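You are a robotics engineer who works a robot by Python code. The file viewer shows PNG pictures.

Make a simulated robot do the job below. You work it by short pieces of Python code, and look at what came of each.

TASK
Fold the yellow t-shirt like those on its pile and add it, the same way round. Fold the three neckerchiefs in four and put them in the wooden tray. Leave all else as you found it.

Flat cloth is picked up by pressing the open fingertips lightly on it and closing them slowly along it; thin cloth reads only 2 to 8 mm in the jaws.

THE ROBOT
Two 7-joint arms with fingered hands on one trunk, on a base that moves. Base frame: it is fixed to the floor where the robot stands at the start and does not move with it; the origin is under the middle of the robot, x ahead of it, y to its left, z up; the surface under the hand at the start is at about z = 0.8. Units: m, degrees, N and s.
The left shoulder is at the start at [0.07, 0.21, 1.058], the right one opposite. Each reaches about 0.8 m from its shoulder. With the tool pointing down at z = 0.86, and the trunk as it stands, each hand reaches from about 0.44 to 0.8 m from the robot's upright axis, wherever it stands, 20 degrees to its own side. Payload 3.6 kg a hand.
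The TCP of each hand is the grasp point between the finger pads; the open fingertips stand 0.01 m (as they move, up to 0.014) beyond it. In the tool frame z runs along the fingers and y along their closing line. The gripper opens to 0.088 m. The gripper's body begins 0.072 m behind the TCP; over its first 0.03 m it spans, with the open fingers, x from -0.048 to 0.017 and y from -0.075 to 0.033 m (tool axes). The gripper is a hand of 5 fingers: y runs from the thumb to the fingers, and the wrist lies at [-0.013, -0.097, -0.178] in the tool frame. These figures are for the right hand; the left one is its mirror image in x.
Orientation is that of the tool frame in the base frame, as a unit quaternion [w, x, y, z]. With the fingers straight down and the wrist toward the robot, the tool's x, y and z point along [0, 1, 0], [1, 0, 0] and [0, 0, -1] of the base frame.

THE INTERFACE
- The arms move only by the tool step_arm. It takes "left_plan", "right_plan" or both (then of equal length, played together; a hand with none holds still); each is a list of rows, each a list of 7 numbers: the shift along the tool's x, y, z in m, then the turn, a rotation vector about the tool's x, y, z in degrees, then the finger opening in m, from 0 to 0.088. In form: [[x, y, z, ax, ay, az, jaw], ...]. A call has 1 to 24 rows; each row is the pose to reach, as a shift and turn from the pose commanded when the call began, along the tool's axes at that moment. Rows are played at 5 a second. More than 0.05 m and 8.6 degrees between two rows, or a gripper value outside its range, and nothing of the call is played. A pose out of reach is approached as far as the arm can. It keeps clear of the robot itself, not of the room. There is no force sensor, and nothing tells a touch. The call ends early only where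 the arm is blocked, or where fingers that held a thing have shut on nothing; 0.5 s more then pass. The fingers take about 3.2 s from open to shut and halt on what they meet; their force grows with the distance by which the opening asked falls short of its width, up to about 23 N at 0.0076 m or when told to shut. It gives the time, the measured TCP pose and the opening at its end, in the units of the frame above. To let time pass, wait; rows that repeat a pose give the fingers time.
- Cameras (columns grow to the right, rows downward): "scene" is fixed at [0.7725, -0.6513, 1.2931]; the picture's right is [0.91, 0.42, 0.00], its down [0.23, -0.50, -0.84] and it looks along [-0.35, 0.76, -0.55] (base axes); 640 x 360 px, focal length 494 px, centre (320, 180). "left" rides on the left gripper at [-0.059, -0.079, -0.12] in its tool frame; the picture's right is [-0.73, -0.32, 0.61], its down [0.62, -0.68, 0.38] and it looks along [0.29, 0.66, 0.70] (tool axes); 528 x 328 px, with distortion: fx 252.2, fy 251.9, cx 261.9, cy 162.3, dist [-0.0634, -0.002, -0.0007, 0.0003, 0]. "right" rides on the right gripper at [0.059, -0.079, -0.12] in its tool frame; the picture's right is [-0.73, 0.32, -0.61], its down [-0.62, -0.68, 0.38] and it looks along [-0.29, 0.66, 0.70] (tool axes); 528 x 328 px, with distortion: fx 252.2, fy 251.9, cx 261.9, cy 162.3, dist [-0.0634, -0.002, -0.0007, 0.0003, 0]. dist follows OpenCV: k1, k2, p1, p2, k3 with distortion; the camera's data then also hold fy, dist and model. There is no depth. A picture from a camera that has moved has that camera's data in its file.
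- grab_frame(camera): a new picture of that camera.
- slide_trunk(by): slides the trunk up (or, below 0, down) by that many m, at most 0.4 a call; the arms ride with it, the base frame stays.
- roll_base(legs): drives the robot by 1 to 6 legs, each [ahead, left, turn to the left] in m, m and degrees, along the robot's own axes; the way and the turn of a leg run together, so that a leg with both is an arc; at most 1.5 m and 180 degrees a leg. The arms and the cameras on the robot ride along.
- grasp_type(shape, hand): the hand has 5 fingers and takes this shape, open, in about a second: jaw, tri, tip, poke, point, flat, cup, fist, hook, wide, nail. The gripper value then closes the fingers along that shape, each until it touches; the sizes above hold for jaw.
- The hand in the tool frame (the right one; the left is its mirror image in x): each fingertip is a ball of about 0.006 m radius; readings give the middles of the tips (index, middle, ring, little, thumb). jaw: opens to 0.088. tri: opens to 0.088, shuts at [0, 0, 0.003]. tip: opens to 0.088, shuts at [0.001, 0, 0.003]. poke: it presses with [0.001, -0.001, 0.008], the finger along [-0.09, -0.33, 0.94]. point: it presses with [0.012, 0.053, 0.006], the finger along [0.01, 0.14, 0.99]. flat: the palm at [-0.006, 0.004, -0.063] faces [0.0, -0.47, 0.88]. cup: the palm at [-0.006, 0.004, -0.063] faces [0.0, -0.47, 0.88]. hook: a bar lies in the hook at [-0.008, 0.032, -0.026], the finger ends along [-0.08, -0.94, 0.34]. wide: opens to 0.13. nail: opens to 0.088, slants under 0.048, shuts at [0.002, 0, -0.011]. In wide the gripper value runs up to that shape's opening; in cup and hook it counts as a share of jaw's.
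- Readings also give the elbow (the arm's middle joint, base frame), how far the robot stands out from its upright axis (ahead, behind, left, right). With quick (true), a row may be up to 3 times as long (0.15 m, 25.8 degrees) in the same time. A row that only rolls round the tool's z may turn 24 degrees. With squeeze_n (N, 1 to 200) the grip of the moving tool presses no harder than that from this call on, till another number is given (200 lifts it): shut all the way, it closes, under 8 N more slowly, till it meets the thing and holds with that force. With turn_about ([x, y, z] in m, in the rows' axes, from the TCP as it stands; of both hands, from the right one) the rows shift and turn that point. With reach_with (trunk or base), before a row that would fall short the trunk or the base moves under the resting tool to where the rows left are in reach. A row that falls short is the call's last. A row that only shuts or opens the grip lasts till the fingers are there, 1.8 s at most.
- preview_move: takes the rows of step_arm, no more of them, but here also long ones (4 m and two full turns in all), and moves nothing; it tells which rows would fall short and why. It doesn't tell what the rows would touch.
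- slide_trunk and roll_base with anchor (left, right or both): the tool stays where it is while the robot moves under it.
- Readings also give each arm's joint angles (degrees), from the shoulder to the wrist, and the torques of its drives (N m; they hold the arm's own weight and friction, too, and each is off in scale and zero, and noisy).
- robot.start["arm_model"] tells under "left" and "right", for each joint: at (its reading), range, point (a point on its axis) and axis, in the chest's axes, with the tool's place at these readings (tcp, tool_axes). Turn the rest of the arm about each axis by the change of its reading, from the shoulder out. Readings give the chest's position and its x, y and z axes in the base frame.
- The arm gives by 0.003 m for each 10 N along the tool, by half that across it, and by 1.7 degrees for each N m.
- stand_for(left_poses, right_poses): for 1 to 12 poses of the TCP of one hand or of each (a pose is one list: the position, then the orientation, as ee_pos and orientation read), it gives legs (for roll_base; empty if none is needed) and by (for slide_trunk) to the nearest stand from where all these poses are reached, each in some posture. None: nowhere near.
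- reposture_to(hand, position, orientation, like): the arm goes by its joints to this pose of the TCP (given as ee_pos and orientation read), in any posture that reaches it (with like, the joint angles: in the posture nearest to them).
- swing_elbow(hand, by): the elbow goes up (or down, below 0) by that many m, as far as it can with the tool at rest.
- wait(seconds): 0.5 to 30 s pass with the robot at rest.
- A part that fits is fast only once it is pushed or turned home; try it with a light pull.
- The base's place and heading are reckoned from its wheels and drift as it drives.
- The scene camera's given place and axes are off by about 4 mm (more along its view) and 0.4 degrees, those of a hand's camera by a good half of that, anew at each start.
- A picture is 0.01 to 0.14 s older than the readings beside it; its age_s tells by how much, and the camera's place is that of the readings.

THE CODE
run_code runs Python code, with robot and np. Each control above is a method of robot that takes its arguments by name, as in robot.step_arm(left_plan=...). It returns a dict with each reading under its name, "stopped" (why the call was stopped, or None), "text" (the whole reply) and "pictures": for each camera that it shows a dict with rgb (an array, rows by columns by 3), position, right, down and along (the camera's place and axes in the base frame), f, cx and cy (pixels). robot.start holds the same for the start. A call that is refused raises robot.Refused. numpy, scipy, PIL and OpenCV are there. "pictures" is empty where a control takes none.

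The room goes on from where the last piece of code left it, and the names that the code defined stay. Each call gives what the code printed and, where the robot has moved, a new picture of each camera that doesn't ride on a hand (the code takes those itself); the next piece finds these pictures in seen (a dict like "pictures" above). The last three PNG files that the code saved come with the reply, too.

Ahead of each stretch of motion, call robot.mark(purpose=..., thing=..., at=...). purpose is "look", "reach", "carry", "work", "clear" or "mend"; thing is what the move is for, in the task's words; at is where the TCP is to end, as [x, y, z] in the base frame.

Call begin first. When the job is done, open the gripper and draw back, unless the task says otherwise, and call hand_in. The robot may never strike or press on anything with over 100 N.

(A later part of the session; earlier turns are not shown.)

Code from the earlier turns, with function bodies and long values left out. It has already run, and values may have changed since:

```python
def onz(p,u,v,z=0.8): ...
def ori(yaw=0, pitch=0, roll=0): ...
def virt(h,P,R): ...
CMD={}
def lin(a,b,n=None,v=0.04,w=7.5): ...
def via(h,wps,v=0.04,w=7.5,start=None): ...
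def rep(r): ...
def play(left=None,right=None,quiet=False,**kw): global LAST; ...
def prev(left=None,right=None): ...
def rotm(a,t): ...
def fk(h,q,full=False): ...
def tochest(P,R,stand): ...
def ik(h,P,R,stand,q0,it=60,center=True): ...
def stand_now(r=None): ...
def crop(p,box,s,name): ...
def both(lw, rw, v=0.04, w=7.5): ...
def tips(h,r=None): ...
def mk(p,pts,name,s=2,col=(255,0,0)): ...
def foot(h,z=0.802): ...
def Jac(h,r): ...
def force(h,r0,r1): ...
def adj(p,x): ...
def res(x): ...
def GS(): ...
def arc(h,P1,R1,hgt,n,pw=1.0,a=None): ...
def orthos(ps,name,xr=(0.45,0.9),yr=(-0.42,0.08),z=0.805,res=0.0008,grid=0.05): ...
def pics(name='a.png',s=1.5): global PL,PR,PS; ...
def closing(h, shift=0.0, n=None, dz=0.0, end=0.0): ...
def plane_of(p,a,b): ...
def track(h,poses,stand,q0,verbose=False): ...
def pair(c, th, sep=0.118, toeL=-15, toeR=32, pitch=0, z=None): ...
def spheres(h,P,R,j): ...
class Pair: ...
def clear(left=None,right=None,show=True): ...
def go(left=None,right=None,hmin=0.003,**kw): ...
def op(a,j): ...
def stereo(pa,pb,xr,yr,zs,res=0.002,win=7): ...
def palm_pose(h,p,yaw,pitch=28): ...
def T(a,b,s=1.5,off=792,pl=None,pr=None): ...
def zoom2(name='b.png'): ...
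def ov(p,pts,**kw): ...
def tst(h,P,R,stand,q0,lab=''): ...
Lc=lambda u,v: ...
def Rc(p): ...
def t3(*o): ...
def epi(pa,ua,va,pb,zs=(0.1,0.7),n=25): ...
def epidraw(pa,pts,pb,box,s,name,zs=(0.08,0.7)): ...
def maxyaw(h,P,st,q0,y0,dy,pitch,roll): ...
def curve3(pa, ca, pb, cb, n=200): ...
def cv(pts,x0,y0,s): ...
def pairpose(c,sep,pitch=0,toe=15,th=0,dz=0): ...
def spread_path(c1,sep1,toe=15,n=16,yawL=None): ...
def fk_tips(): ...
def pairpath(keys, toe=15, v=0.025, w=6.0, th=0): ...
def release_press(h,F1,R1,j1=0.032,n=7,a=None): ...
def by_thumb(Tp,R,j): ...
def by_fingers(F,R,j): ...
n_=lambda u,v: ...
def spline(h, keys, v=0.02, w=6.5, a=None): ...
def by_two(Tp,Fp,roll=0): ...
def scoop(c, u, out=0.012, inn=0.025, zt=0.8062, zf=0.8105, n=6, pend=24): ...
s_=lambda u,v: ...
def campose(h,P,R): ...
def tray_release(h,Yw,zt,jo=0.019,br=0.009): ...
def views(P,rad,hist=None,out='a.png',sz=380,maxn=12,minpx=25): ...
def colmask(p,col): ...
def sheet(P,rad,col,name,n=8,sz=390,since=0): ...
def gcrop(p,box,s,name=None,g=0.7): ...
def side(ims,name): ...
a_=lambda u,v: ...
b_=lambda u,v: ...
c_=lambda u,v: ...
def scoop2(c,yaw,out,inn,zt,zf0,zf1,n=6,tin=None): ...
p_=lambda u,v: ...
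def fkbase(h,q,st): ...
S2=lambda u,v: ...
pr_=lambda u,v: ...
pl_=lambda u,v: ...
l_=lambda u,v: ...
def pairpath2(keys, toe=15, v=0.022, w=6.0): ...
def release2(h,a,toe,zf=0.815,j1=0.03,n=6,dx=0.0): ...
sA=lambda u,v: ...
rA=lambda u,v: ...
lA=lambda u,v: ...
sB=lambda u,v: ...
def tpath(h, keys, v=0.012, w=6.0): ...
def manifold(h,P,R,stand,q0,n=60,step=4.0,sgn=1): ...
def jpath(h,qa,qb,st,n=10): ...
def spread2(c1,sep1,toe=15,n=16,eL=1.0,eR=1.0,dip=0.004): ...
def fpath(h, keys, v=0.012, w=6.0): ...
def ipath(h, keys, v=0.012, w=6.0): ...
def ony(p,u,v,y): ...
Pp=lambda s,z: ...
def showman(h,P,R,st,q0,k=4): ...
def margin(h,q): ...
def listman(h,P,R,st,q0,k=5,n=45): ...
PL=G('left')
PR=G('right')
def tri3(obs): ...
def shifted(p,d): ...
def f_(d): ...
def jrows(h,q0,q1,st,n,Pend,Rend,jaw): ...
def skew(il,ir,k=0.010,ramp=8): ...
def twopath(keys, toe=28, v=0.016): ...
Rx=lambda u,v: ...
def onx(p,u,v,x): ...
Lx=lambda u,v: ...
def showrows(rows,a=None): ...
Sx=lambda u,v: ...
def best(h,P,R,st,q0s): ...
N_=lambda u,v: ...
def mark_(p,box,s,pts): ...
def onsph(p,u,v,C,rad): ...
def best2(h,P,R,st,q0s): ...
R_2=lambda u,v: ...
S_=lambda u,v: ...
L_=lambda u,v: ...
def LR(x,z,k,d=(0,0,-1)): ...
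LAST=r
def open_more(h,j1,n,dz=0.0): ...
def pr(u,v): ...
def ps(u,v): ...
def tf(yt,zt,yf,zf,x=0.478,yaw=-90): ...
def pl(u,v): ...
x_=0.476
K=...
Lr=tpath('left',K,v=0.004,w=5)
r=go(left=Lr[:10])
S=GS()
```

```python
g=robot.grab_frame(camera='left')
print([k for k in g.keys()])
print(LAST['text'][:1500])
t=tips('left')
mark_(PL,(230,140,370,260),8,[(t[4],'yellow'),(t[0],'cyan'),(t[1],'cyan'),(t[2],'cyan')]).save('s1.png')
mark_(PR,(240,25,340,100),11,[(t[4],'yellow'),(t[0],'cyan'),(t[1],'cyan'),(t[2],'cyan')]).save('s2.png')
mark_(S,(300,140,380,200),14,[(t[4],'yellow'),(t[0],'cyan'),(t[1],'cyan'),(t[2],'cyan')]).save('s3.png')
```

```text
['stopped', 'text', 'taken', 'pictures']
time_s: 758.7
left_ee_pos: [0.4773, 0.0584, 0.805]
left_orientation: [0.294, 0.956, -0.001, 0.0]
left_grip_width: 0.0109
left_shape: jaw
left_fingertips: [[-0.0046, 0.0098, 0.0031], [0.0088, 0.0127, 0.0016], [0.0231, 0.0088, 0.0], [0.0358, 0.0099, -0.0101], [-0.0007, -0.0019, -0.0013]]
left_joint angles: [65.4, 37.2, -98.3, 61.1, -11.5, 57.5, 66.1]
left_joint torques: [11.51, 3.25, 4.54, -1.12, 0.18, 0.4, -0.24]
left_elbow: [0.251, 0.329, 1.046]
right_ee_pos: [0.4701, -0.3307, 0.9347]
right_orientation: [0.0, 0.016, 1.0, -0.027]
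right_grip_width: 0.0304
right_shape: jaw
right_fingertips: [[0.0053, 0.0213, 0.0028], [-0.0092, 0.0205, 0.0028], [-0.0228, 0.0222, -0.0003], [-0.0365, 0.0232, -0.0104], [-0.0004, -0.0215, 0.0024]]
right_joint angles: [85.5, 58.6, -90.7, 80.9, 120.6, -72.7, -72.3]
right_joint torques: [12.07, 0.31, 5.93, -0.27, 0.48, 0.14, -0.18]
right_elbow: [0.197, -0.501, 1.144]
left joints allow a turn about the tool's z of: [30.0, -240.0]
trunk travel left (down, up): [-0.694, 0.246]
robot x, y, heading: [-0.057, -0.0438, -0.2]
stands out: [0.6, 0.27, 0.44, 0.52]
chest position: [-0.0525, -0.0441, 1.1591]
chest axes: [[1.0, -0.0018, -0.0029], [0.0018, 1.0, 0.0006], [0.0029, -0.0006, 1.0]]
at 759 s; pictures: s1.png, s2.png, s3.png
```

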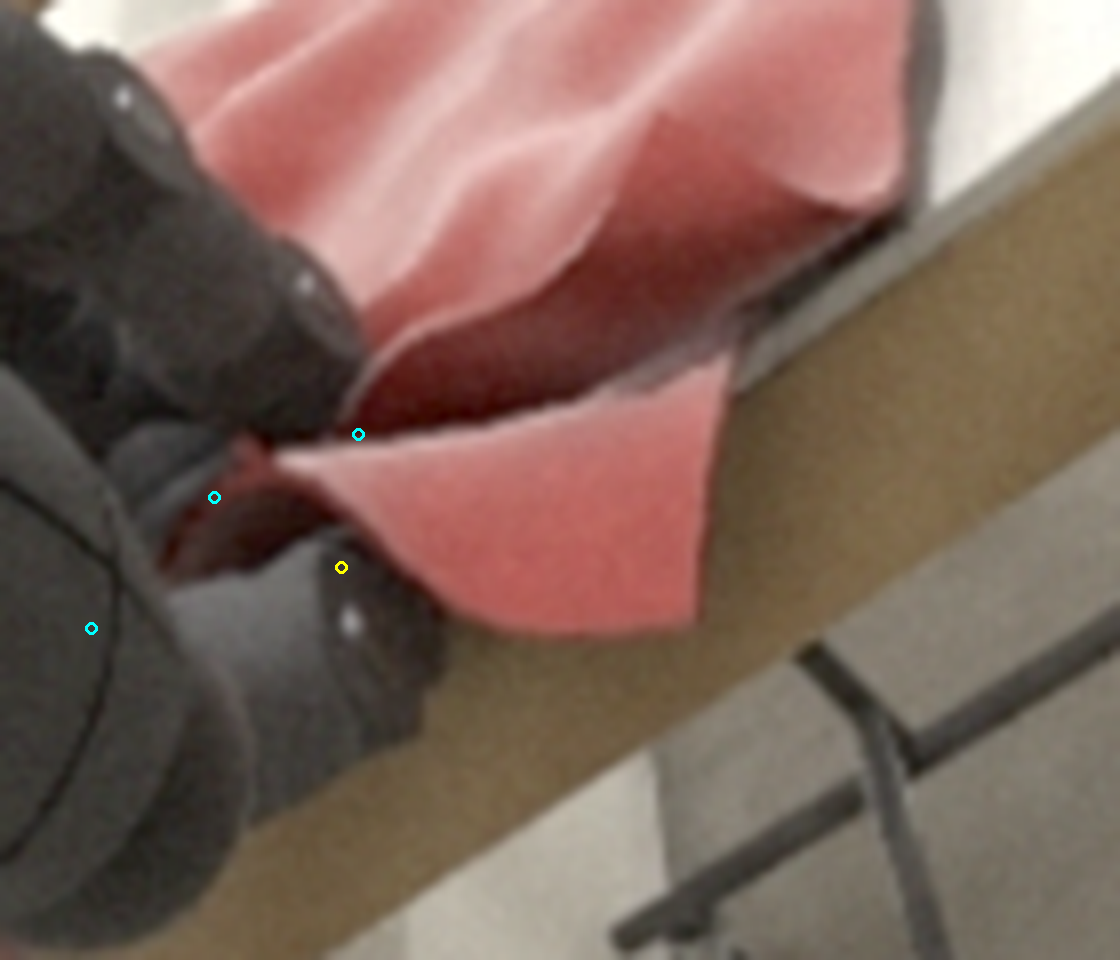

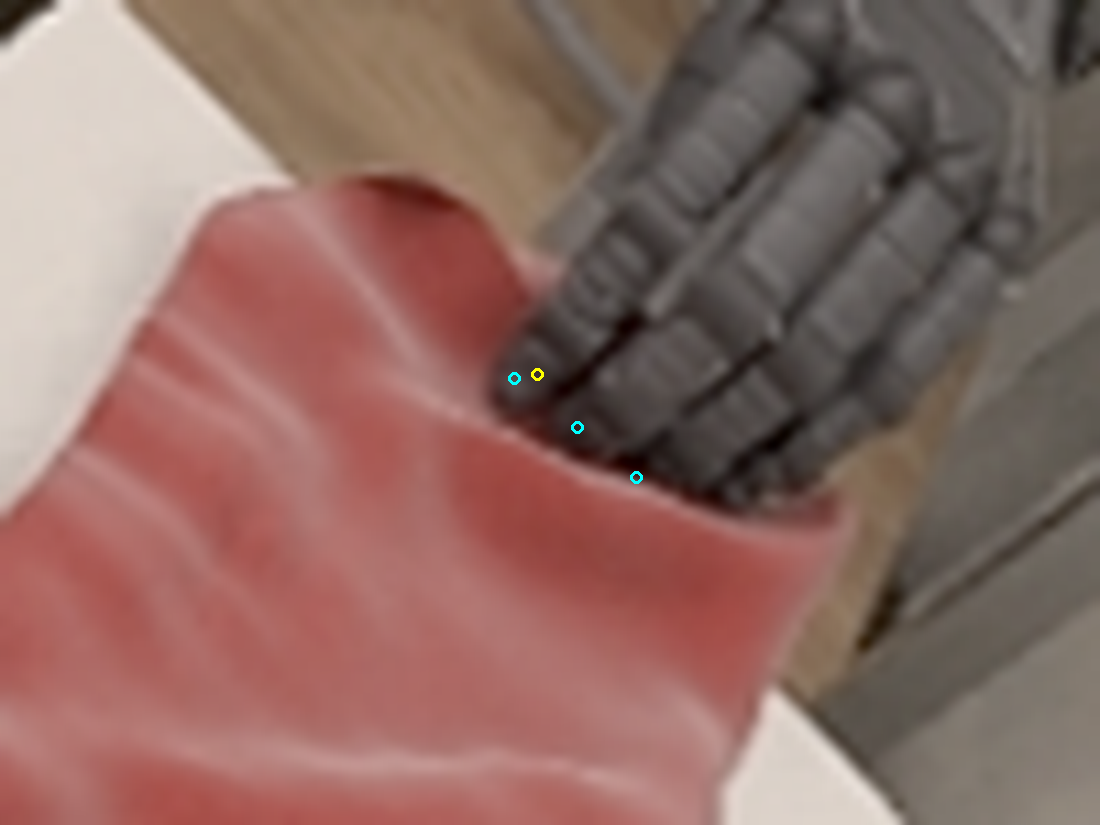

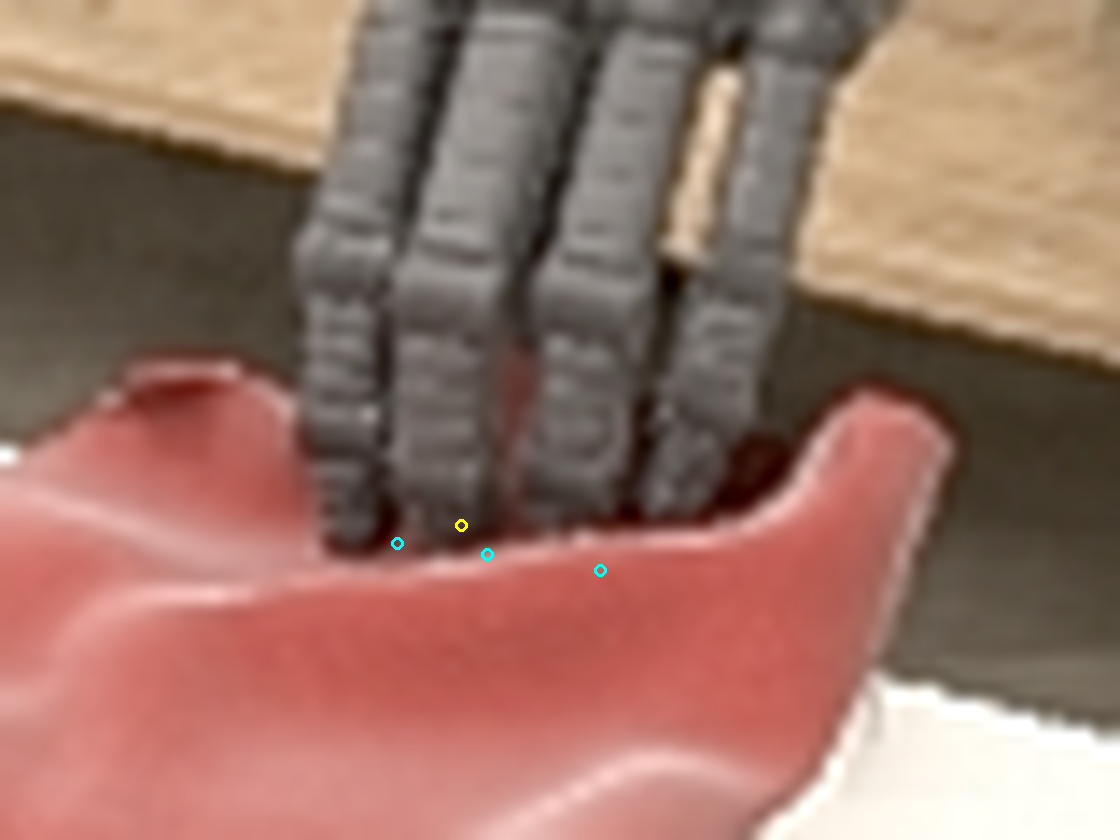

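```python
P0,R0_,j0=CMD['left']
print(P0,j0)
Lr=[(np.array([0.476,0.0595,0.8062]),ori(-90,35,0),0.005),(np.array([0.476,0.060,0.8072]),ori(-90,36,0),0.0),(np.array([0.476,0.060,0.8085]),ori(-90,36,0),0.0),(np.array([0.476,0.060,0.813]),ori(-90,37,0),0.0),(np.array([0.476,0.058,0.821]),ori(-90,37,0),0.0),(np.array([0.476,0.054,0.832]),ori(-90,37,0),0.0)]
robot.mark(purpose="work",thing="red neckerchief",at=[0.476,0.054,0.832])
r=go(left=Lr); print(r['stopped'])
S=GS(); pics('s1.png'); gcrop(S,(230,130,400,280),7,'s2.png'); gcrop(PL,(200,120,420,328),5,'s3.png')
print(LAST['left_fingertips'])
```

```text
[0.476      0.05867546 0.80581621] 0.01156321819538222
clear: hands 0.319 (row 5) poles 0.191 (row 3) wall 0.426
left [0.4767 0.0537 0.8308] err [ 0.7 -0.3 -1.2] ang 0.4 jaw 0.0021 elbow [0.248, 0.338, 1.054] q [66.6, 39.2, -97.1, 65.1, -10.7, 57.1, 67.6]
right [ 0.4703 -0.3305  0.9346] err [ 0.3 -0.5 -0.4] ang 0.2 jaw 0.0304 elbow [0.197, -0.501, 1.144] q [85.5, 58.6, -90.7, 80.9, 120.6, -72.7, -72.3]
t 761.2 stopped None base [-0.057, -0.0438, -0.2] chest [-0.0522, -0.0439, 1.159]
None
[[-0.0082, 0.0077, 0.0033], [0.0104, 0.0077, 0.0024], [0.0227, 0.0028, -0.0002], [0.0365, 0.0039, -0.01], [-0.002, -0.003, 0.0012]]
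at 762 s; pictures: scene, s1.png, s2.png, s3.png
```

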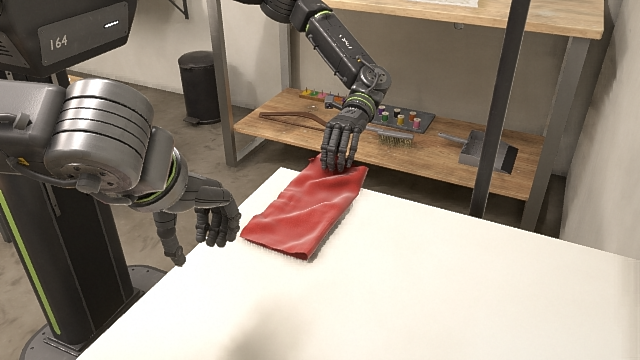

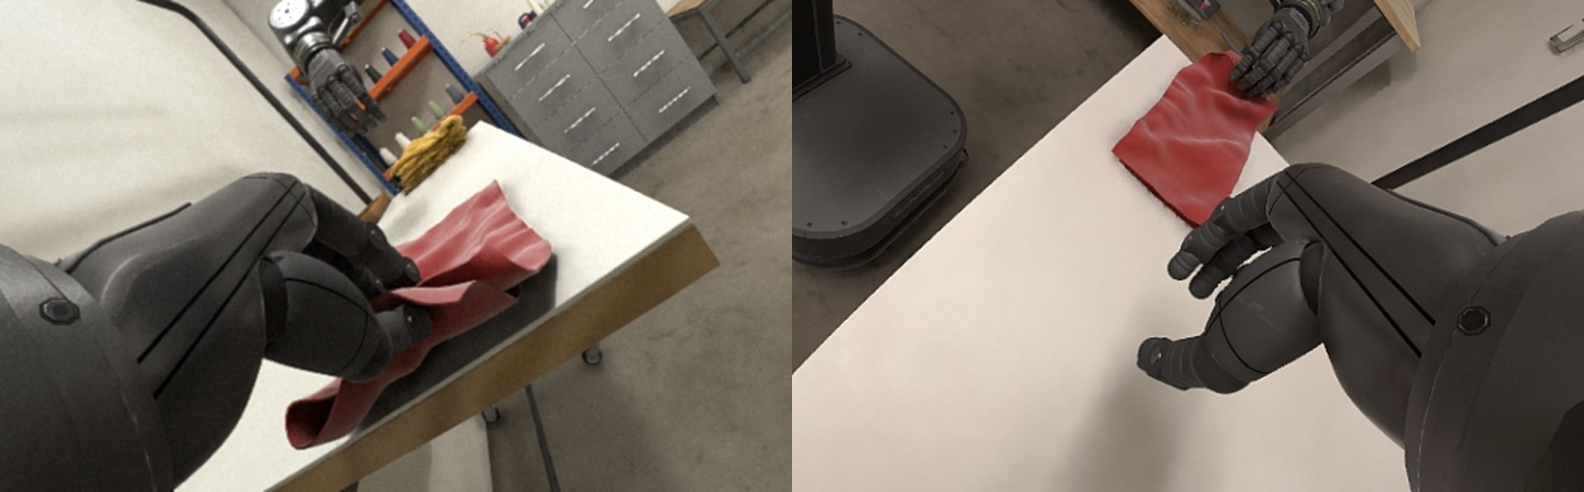

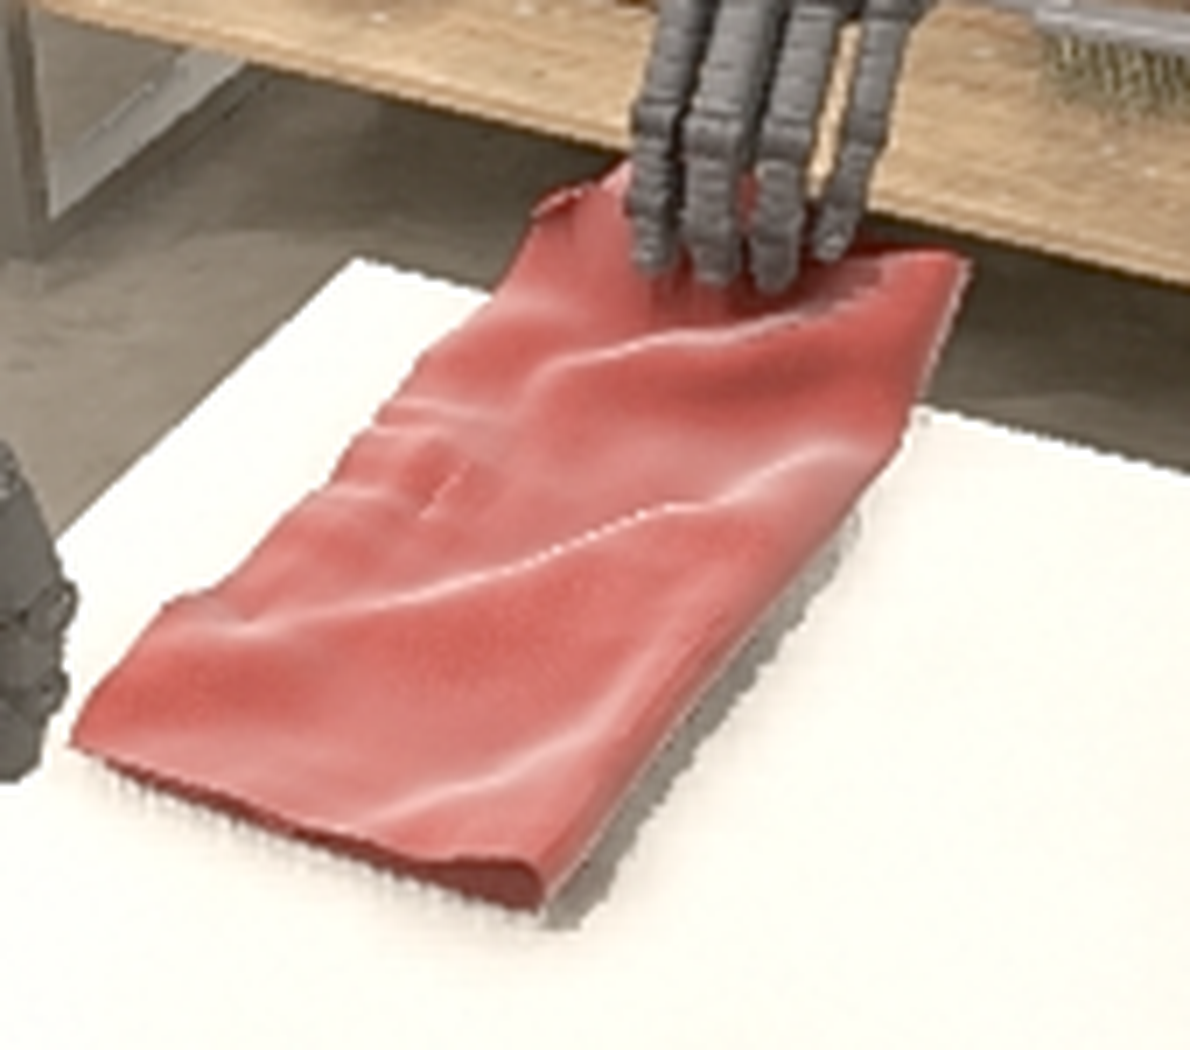

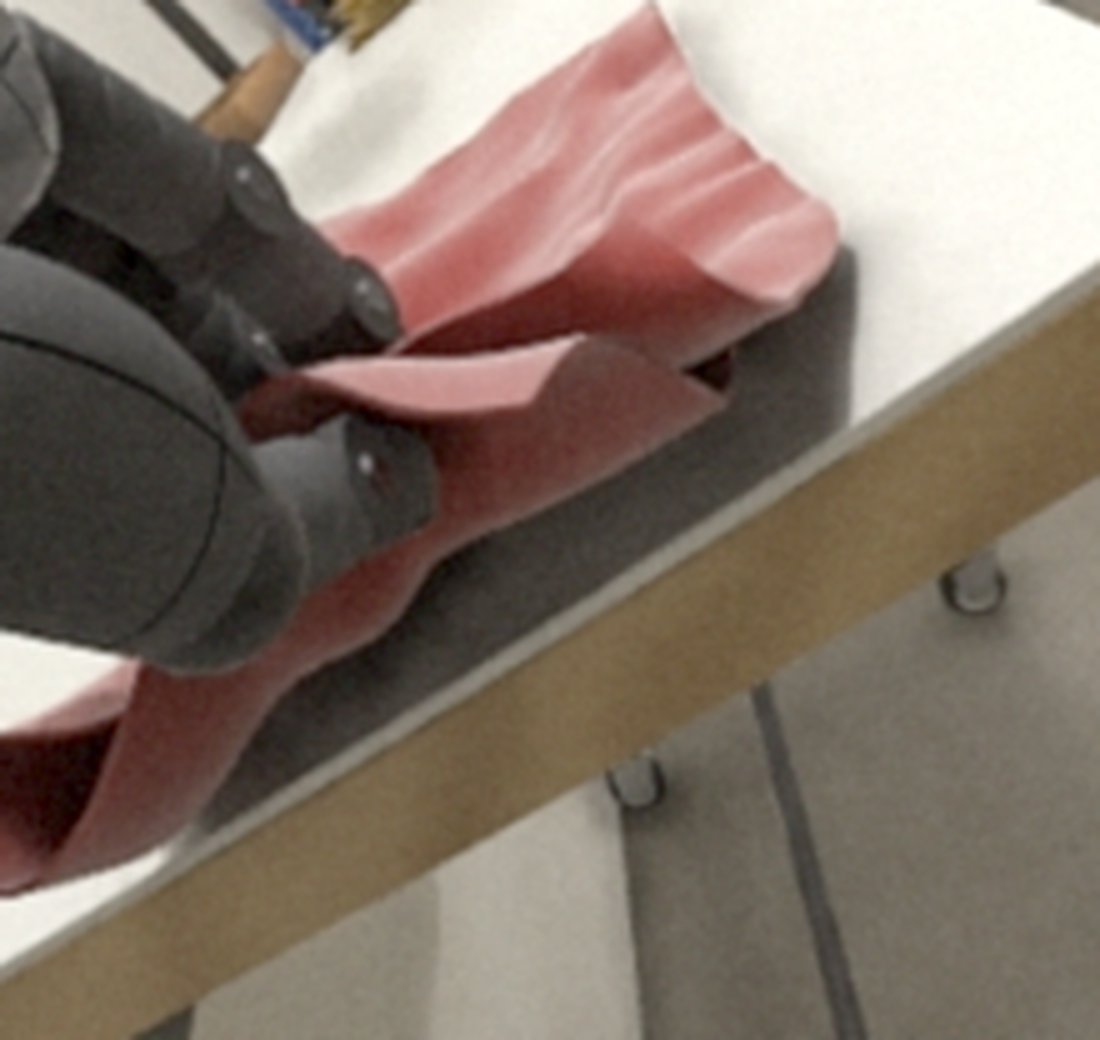

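```python
print('right end',np.round(onz(S,230+545/7,130+905/7,0.803),3),np.round(onz(S,230+70/7,130+745/7,0.806),3))
K=[(CMD['left'][0],(-90,37,0),0.0),((0.476,0.09,0.846),(-90,38,0),0.0),((0.476,0.125,0.868),(-90,34,0),0.0)]
Lr=spline('left',K,v=0.012)
print(len(Lr)); p_=robot.preview_move
robot.mark(purpose="work",thing="red neckerchief",at=[0.476,0.125,0.868])
r=go(left=Lr); print(r['stopped'])
S=GS(); pics('s1.png'); gcrop(S,(250,100,420,260),6,'s2.png')
orthos([S,PR],'s3.png',(0.36,0.62),(-0.16,0.20),0.805,0.0006,0.02)
```

```text
right end [ 0.532 -0.159  0.803] [ 0.416 -0.16   0.806]
9
clear: hands 0.326 (row 0) poles 0.191 (row 0) wall 0.426
left [0.4769 0.1252 0.8669] err [ 0.9  0.2 -1.1] ang 0.3 jaw 0.0014 elbow [0.23, 0.374, 1.084] q [71.8, 47.8, -97.8, 67.5, -13.8, 63.2, 71.5]
right [ 0.4702 -0.3302  0.9348] err [ 0.2 -0.2 -0.2] ang 0.2 jaw 0.0304 elbow [0.198, -0.501, 1.144] q [85.5, 58.6, -90.7, 80.9, 120.6, -72.7, -72.3]
t 764.0 stopped None base [-0.057, -0.0438, -0.2] chest [-0.0524, -0.0436, 1.159]
None
at 764 s; pictures: scene, s1.png, s2.png, s3.png
```

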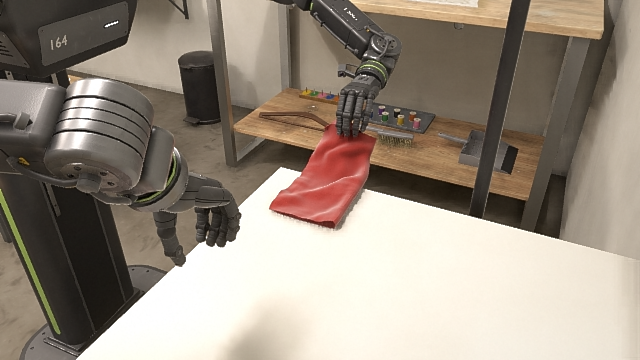

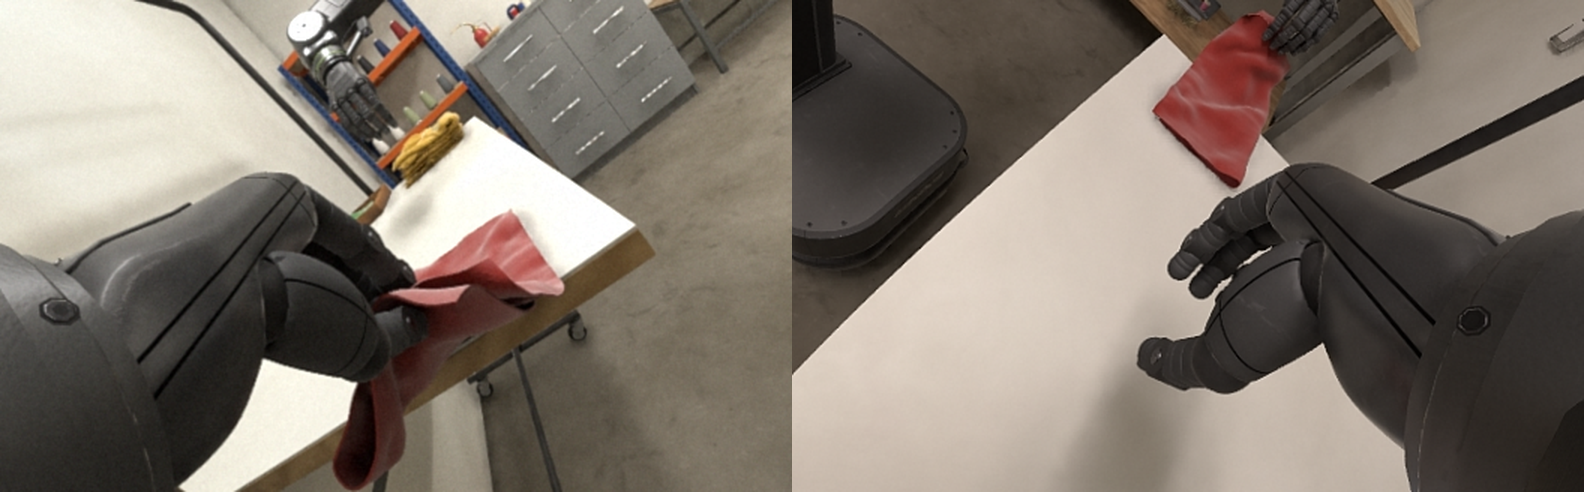

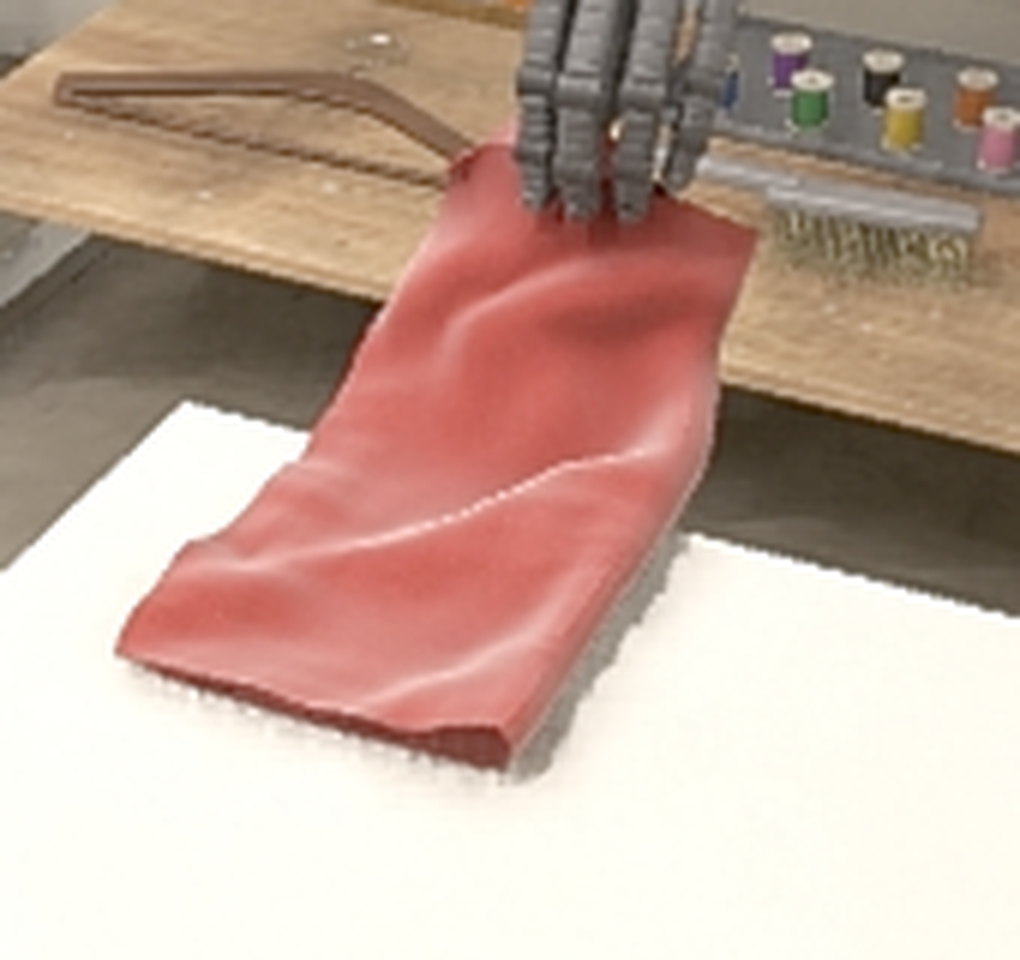

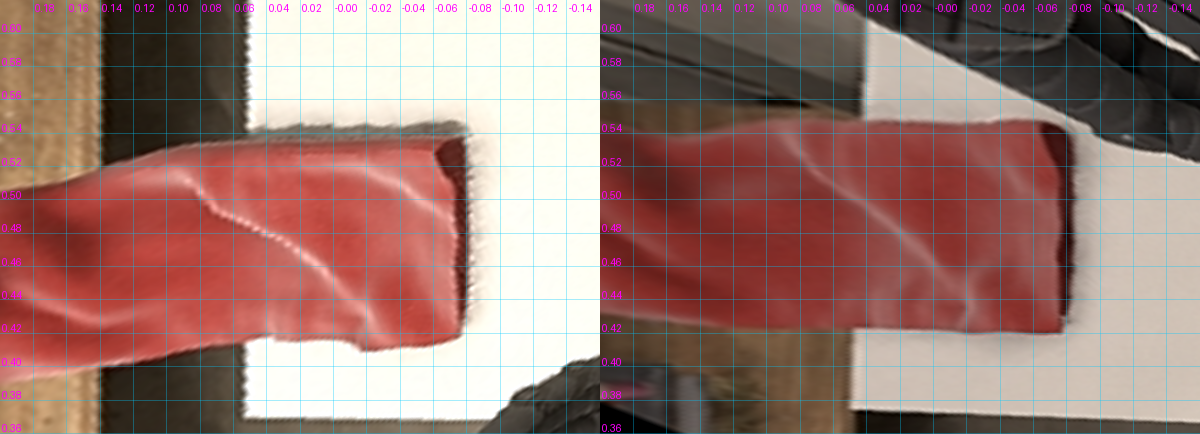

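```python
K=[(CMD['left'][0],(-90,34,0),0.0),((0.477,0.147,0.889),(-90,28,0),0.0),((0.478,0.125,0.902),(-90,17,0),0.0),((0.478,0.075,0.896),(-90,2,0),0.0),((0.478,0.032,0.880),(-90,-10,0),0.0)]
Lr=spline('left',K,v=0.011)
showrows(Lr,CMD['left'])
robot.mark(purpose="work",thing="red neckerchief",at=[0.478,0.032,0.880])
r=go(left=Lr); print(r['stopped'])
S=GS(); pics('s1.png'); gcrop(S,(250,100,420,260),6,'s2.png')
orthos([S,PR],'s3.png',(0.36,0.62),(-0.16,0.20),0.803,0.0006,0.02)
```

```text
[0.476 0.135 0.873] 0.0 thumb [0.4762 0.1385 0.8684] fing [0.476 0.128 0.874] 0.011 0.8
[0.476 0.142 0.879] 0.0 thumb [0.4765 0.1457 0.8741] fing [0.476 0.135 0.88 ] 0.009 1.4
[0.477 0.146 0.884] 0.0 thumb [0.4767 0.1501 0.8797] fing [0.477 0.139 0.885] 0.007 1.9
[0.477 0.147 0.89 ] 0.0 thumb [0.4771 0.1513 0.8853] fing [0.477 0.14  0.89 ] 0.005 2.4
[0.478 0.141 0.896] 0.0 thumb [0.4775 0.1457 0.8918] fing [0.478 0.134 0.896] 0.009 3.8
[0.478 0.13  0.901] 0.0 thumb [0.4779 0.1353 0.8973] fing [0.478 0.124 0.9  ] 0.012 4.7
[0.478 0.12  0.902] 0.0 thumb [0.478  0.1258 0.8984] fing [0.478 0.114 0.901] 0.01 3.8
[0.478 0.111 0.901] 0.0 thumb [0.478  0.116  0.8981] fing [0.478 0.104 0.9  ] 0.01 3.3
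[0.478 0.1   0.9  ] 0.0 thumb [0.478  0.1059 0.8972] fing [0.478 0.094 0.898] 0.01 3.0
[0.478 0.09  0.899] 0.0 thumb [0.478  0.0956 0.896 ] fing [0.478 0.084 0.896] 0.01 2.9
[0.478 0.08  0.897] 0.0 thumb [0.478  0.0857 0.8945] fing [0.478 0.074 0.894] 0.01 2.7
[0.478 0.07  0.895] 0.0 thumb [0.478  0.0764 0.893 ] fing [0.478 0.064 0.892] 0.01 2.7
[0.478 0.062 0.893] 0.0 thumb [0.478  0.0676 0.8908] fing [0.478 0.056 0.889] 0.009 2.5
[0.478 0.053 0.89 ] 0.0 thumb [0.478  0.0594 0.8881] fing [0.478 0.047 0.886] 0.009 2.3
[0.478 0.046 0.886] 0.0 thumb [0.478  0.0517 0.8851] fing [0.478 0.04  0.883] 0.008 2.1
[0.478 0.038 0.883] 0.0 thumb [0.478  0.0447 0.882 ] fing [0.478 0.033 0.879] 0.008 1.9
[0.478 0.032 0.88 ] 0.0 thumb [0.478  0.0383 0.8791] fing [0.478 0.027 0.876] 0.007 1.7
clear: hands 0.250 (row 16) poles 0.168 (row 16) wall 0.424
left [0.4791 0.0315 0.8787] err [ 1.1 -0.5 -1.3] ang 0.2 jaw 0.0003 elbow [0.299, 0.276, 1.206] q [103.1, 25.2, -127.3, 83.2, -46.7, 42.5, 123.2]
right [ 0.4704 -0.3311  0.9344] err [ 0.4 -1.1 -0.6] ang 0.3 jaw 0.0304 elbow [0.197, -0.501, 1.144] q [85.6, 58.6, -90.6, 81.0, 120.6, -72.8, -72.2]
t 767.9 stopped None base [-0.057, -0.0438, -0.2] chest [-0.052, -0.0447, 1.1582]
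None
at 768 s; pictures: scene, s1.png, s2.png, s3.png
```

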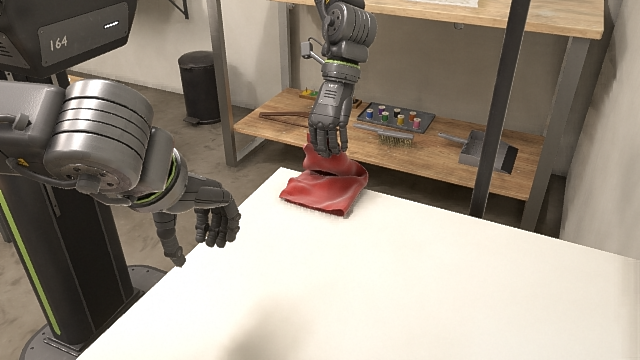

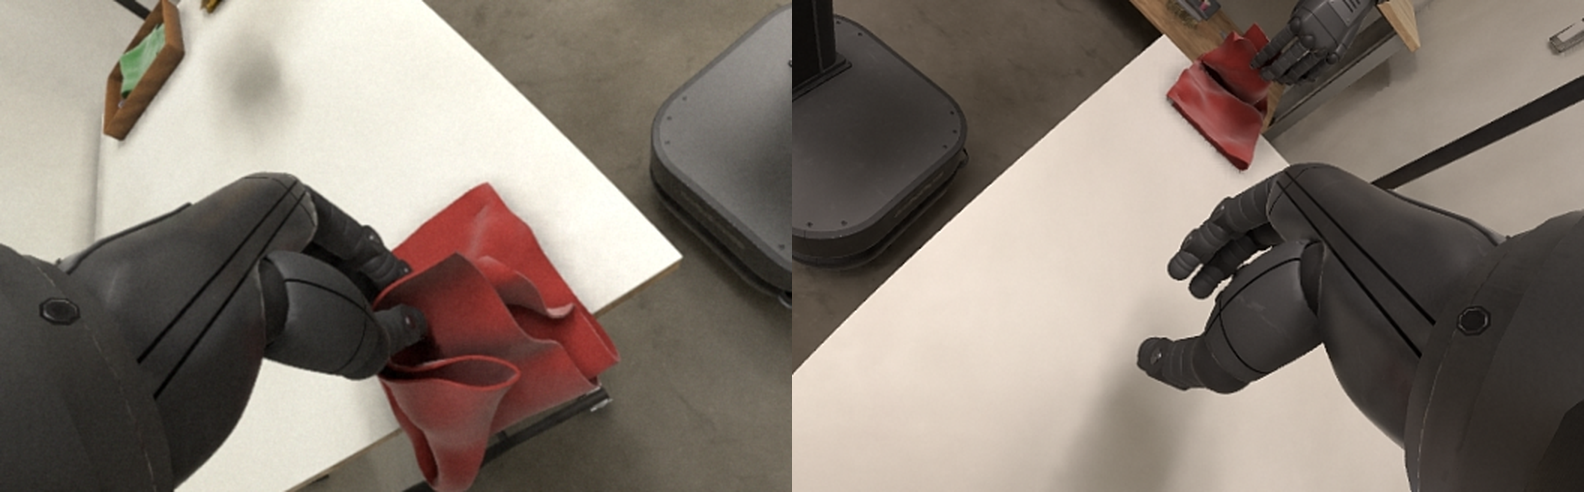

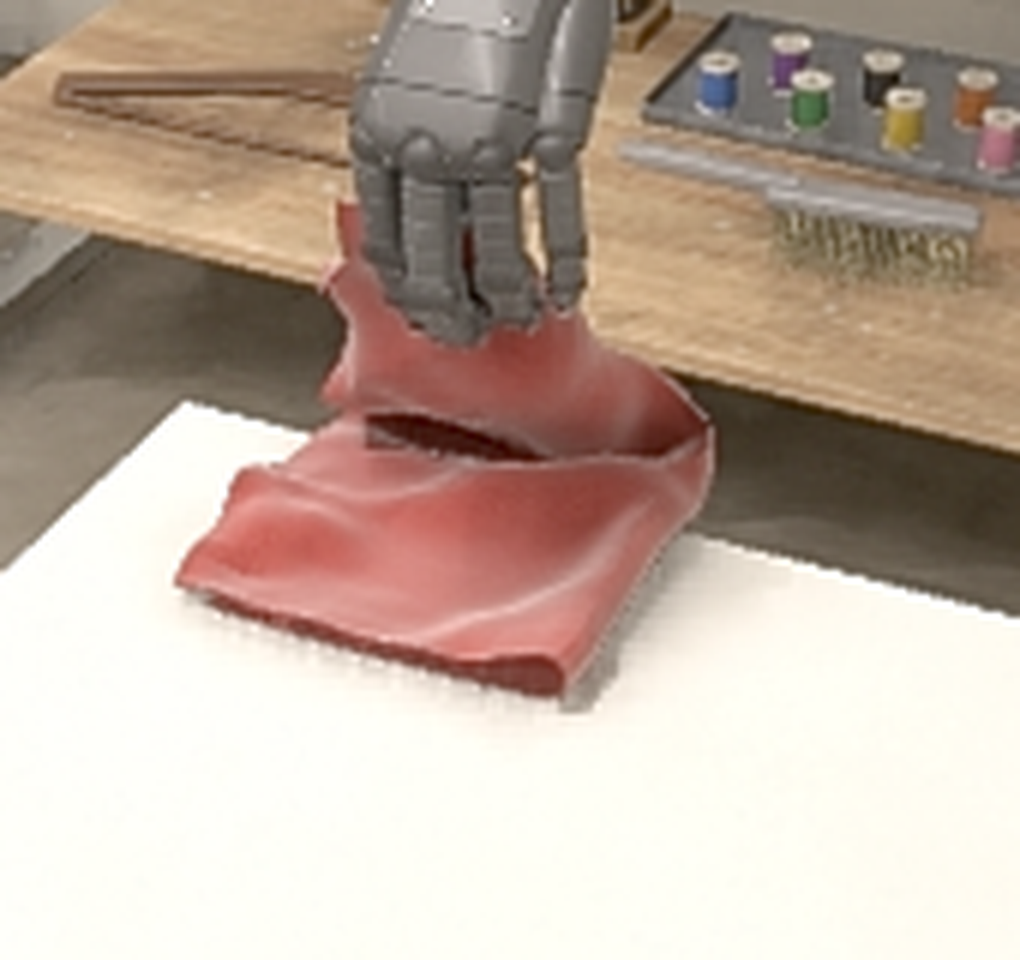

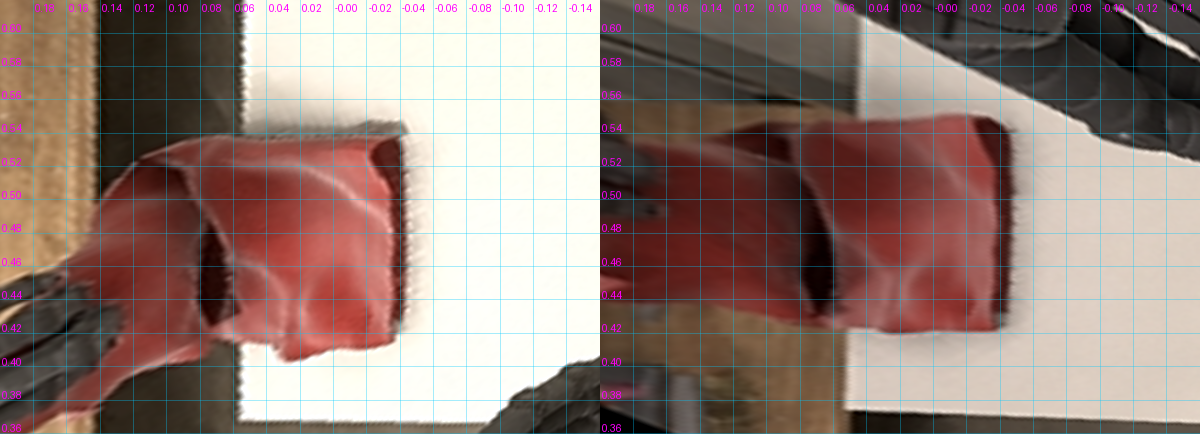

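```python
gcrop(PL,(220,110,440,328),5,'s1.png')
gcrop(PR,(235,5,345,125),9,'s2.png')
print(LAST['left_fingertips'])
```

```text
[[-0.0053, 0.008, 0.0042], [0.0087, 0.0082, 0.0028], [0.0229, 0.0011, 0.0003], [0.036, 0.0026, -0.0104], [-0.0005, -0.0007, 0.0017]]
at 768 s; pictures: s1.png, s2.png
```

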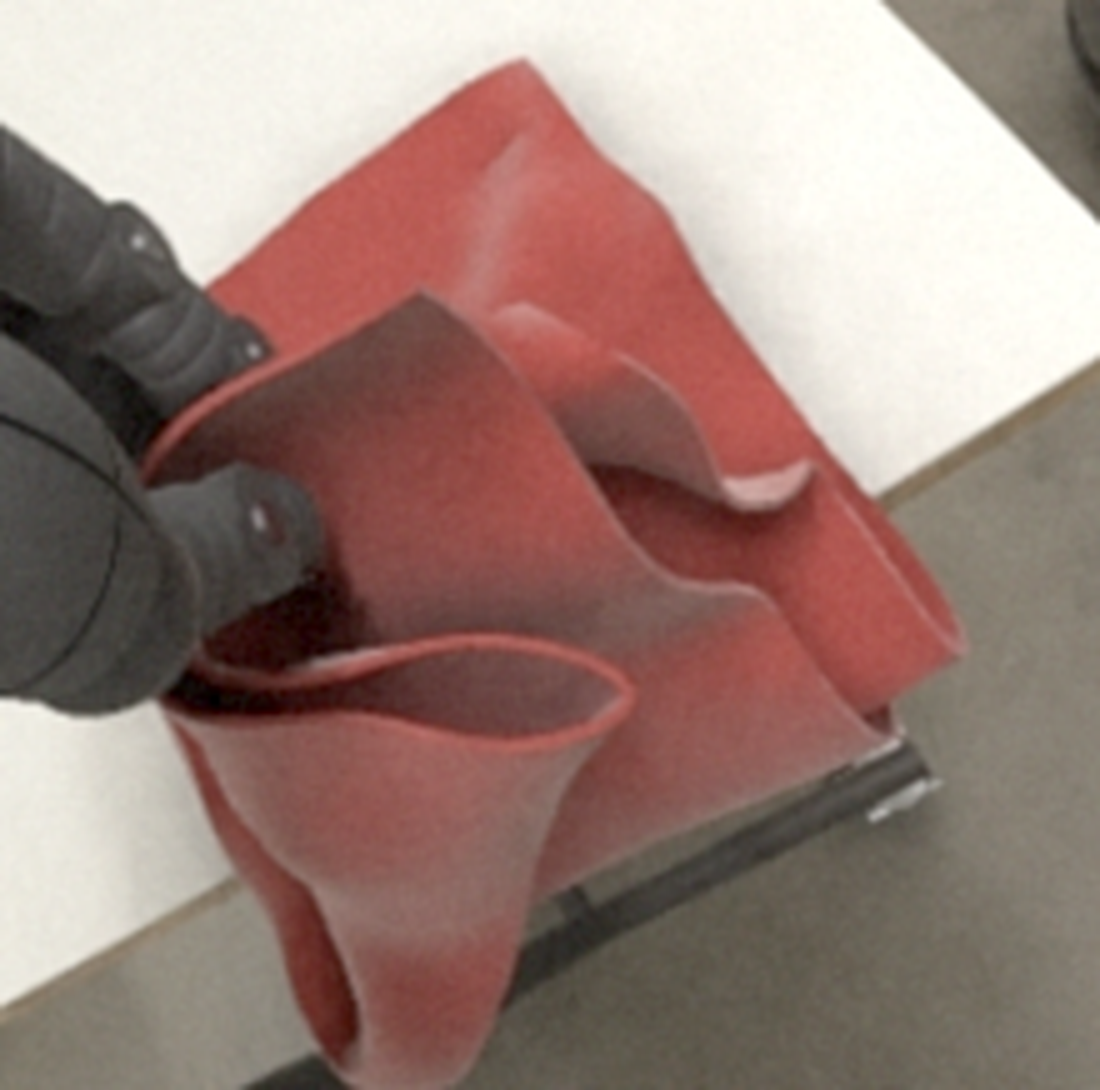

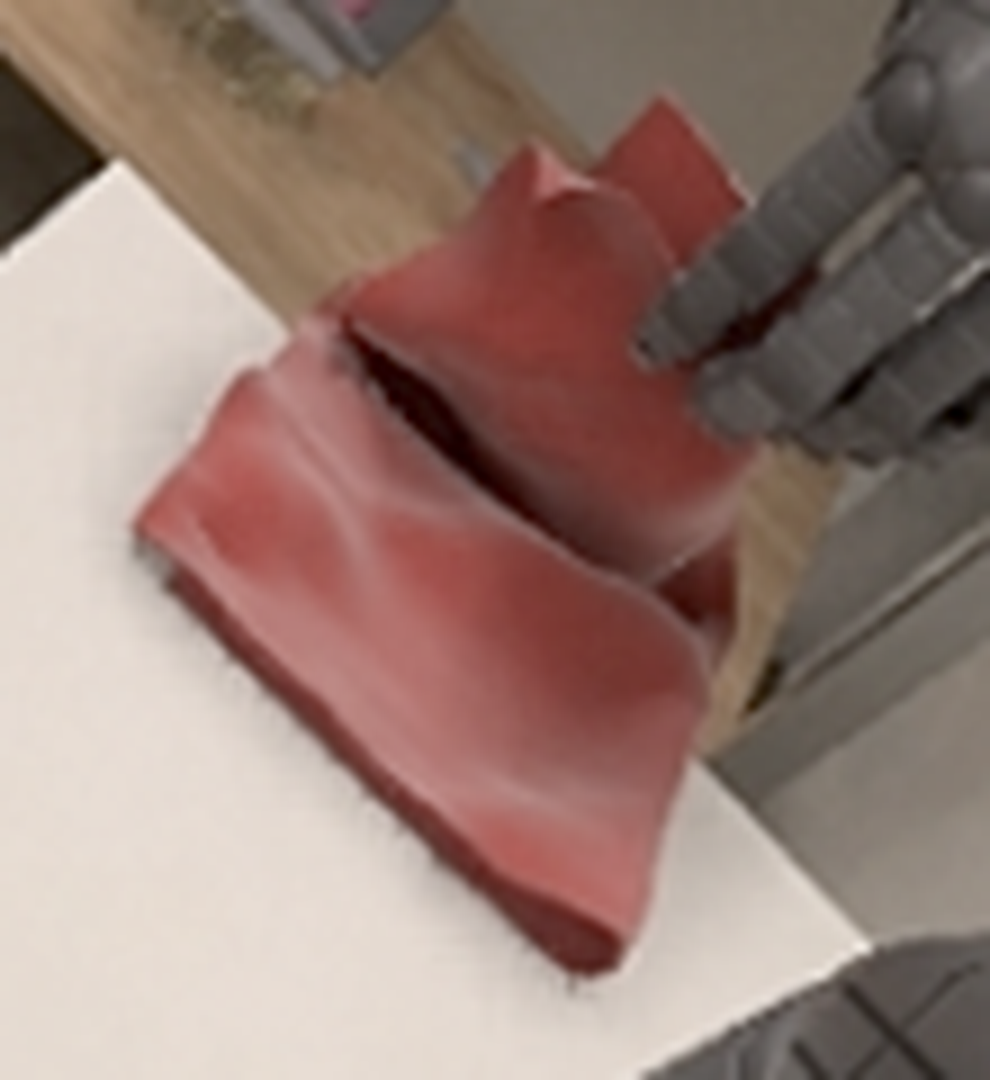

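```python
K=[(CMD['left'][0],(-90,-10,0),0.0),((0.479,0.008,0.861),(-94,-15,0),0.0),((0.480,-0.004,0.843),(-97,-18,0),0.0)]
Lr=spline('left',K,v=0.009)
print(len(Lr))
robot.mark(purpose="work",thing="red neckerchief",at=[0.480,-0.004,0.843])
r=go(left=Lr); print(r['stopped'])
S=GS(); pics('s1.png'); a=gcrop(S,(260,120,390,240),7); b=gcrop(PR,(235,15,345,125),7); side([a,b],'s2.png')
gcrop(PL,(220,110,440,328),5,'s3.png')
```

```text
8
clear: hands 0.207 (row 7) poles 0.163 (row 4) wall 0.415
left [ 0.4803 -0.0047  0.8415] err [ 0.3 -0.7 -1.5] ang 0.2 jaw 0.0003 elbow [0.318, 0.213, 1.189] q [99.3, 12.9, -129.4, 74.3, -49.6, 45.6, 123.3]
right [ 0.4703 -0.331   0.9345] err [ 0.3 -1.  -0.5] ang 0.3 jaw 0.0304 elbow [0.197, -0.501, 1.144] q [85.7, 58.7, -90.6, 81.1, 120.5, -72.8, -72.2]
t 770.5 stopped None base [-0.057, -0.0438, -0.2] chest [-0.052, -0.0448, 1.1582]
None
at 771 s; pictures: scene, s1.png, s2.png, s3.png
```

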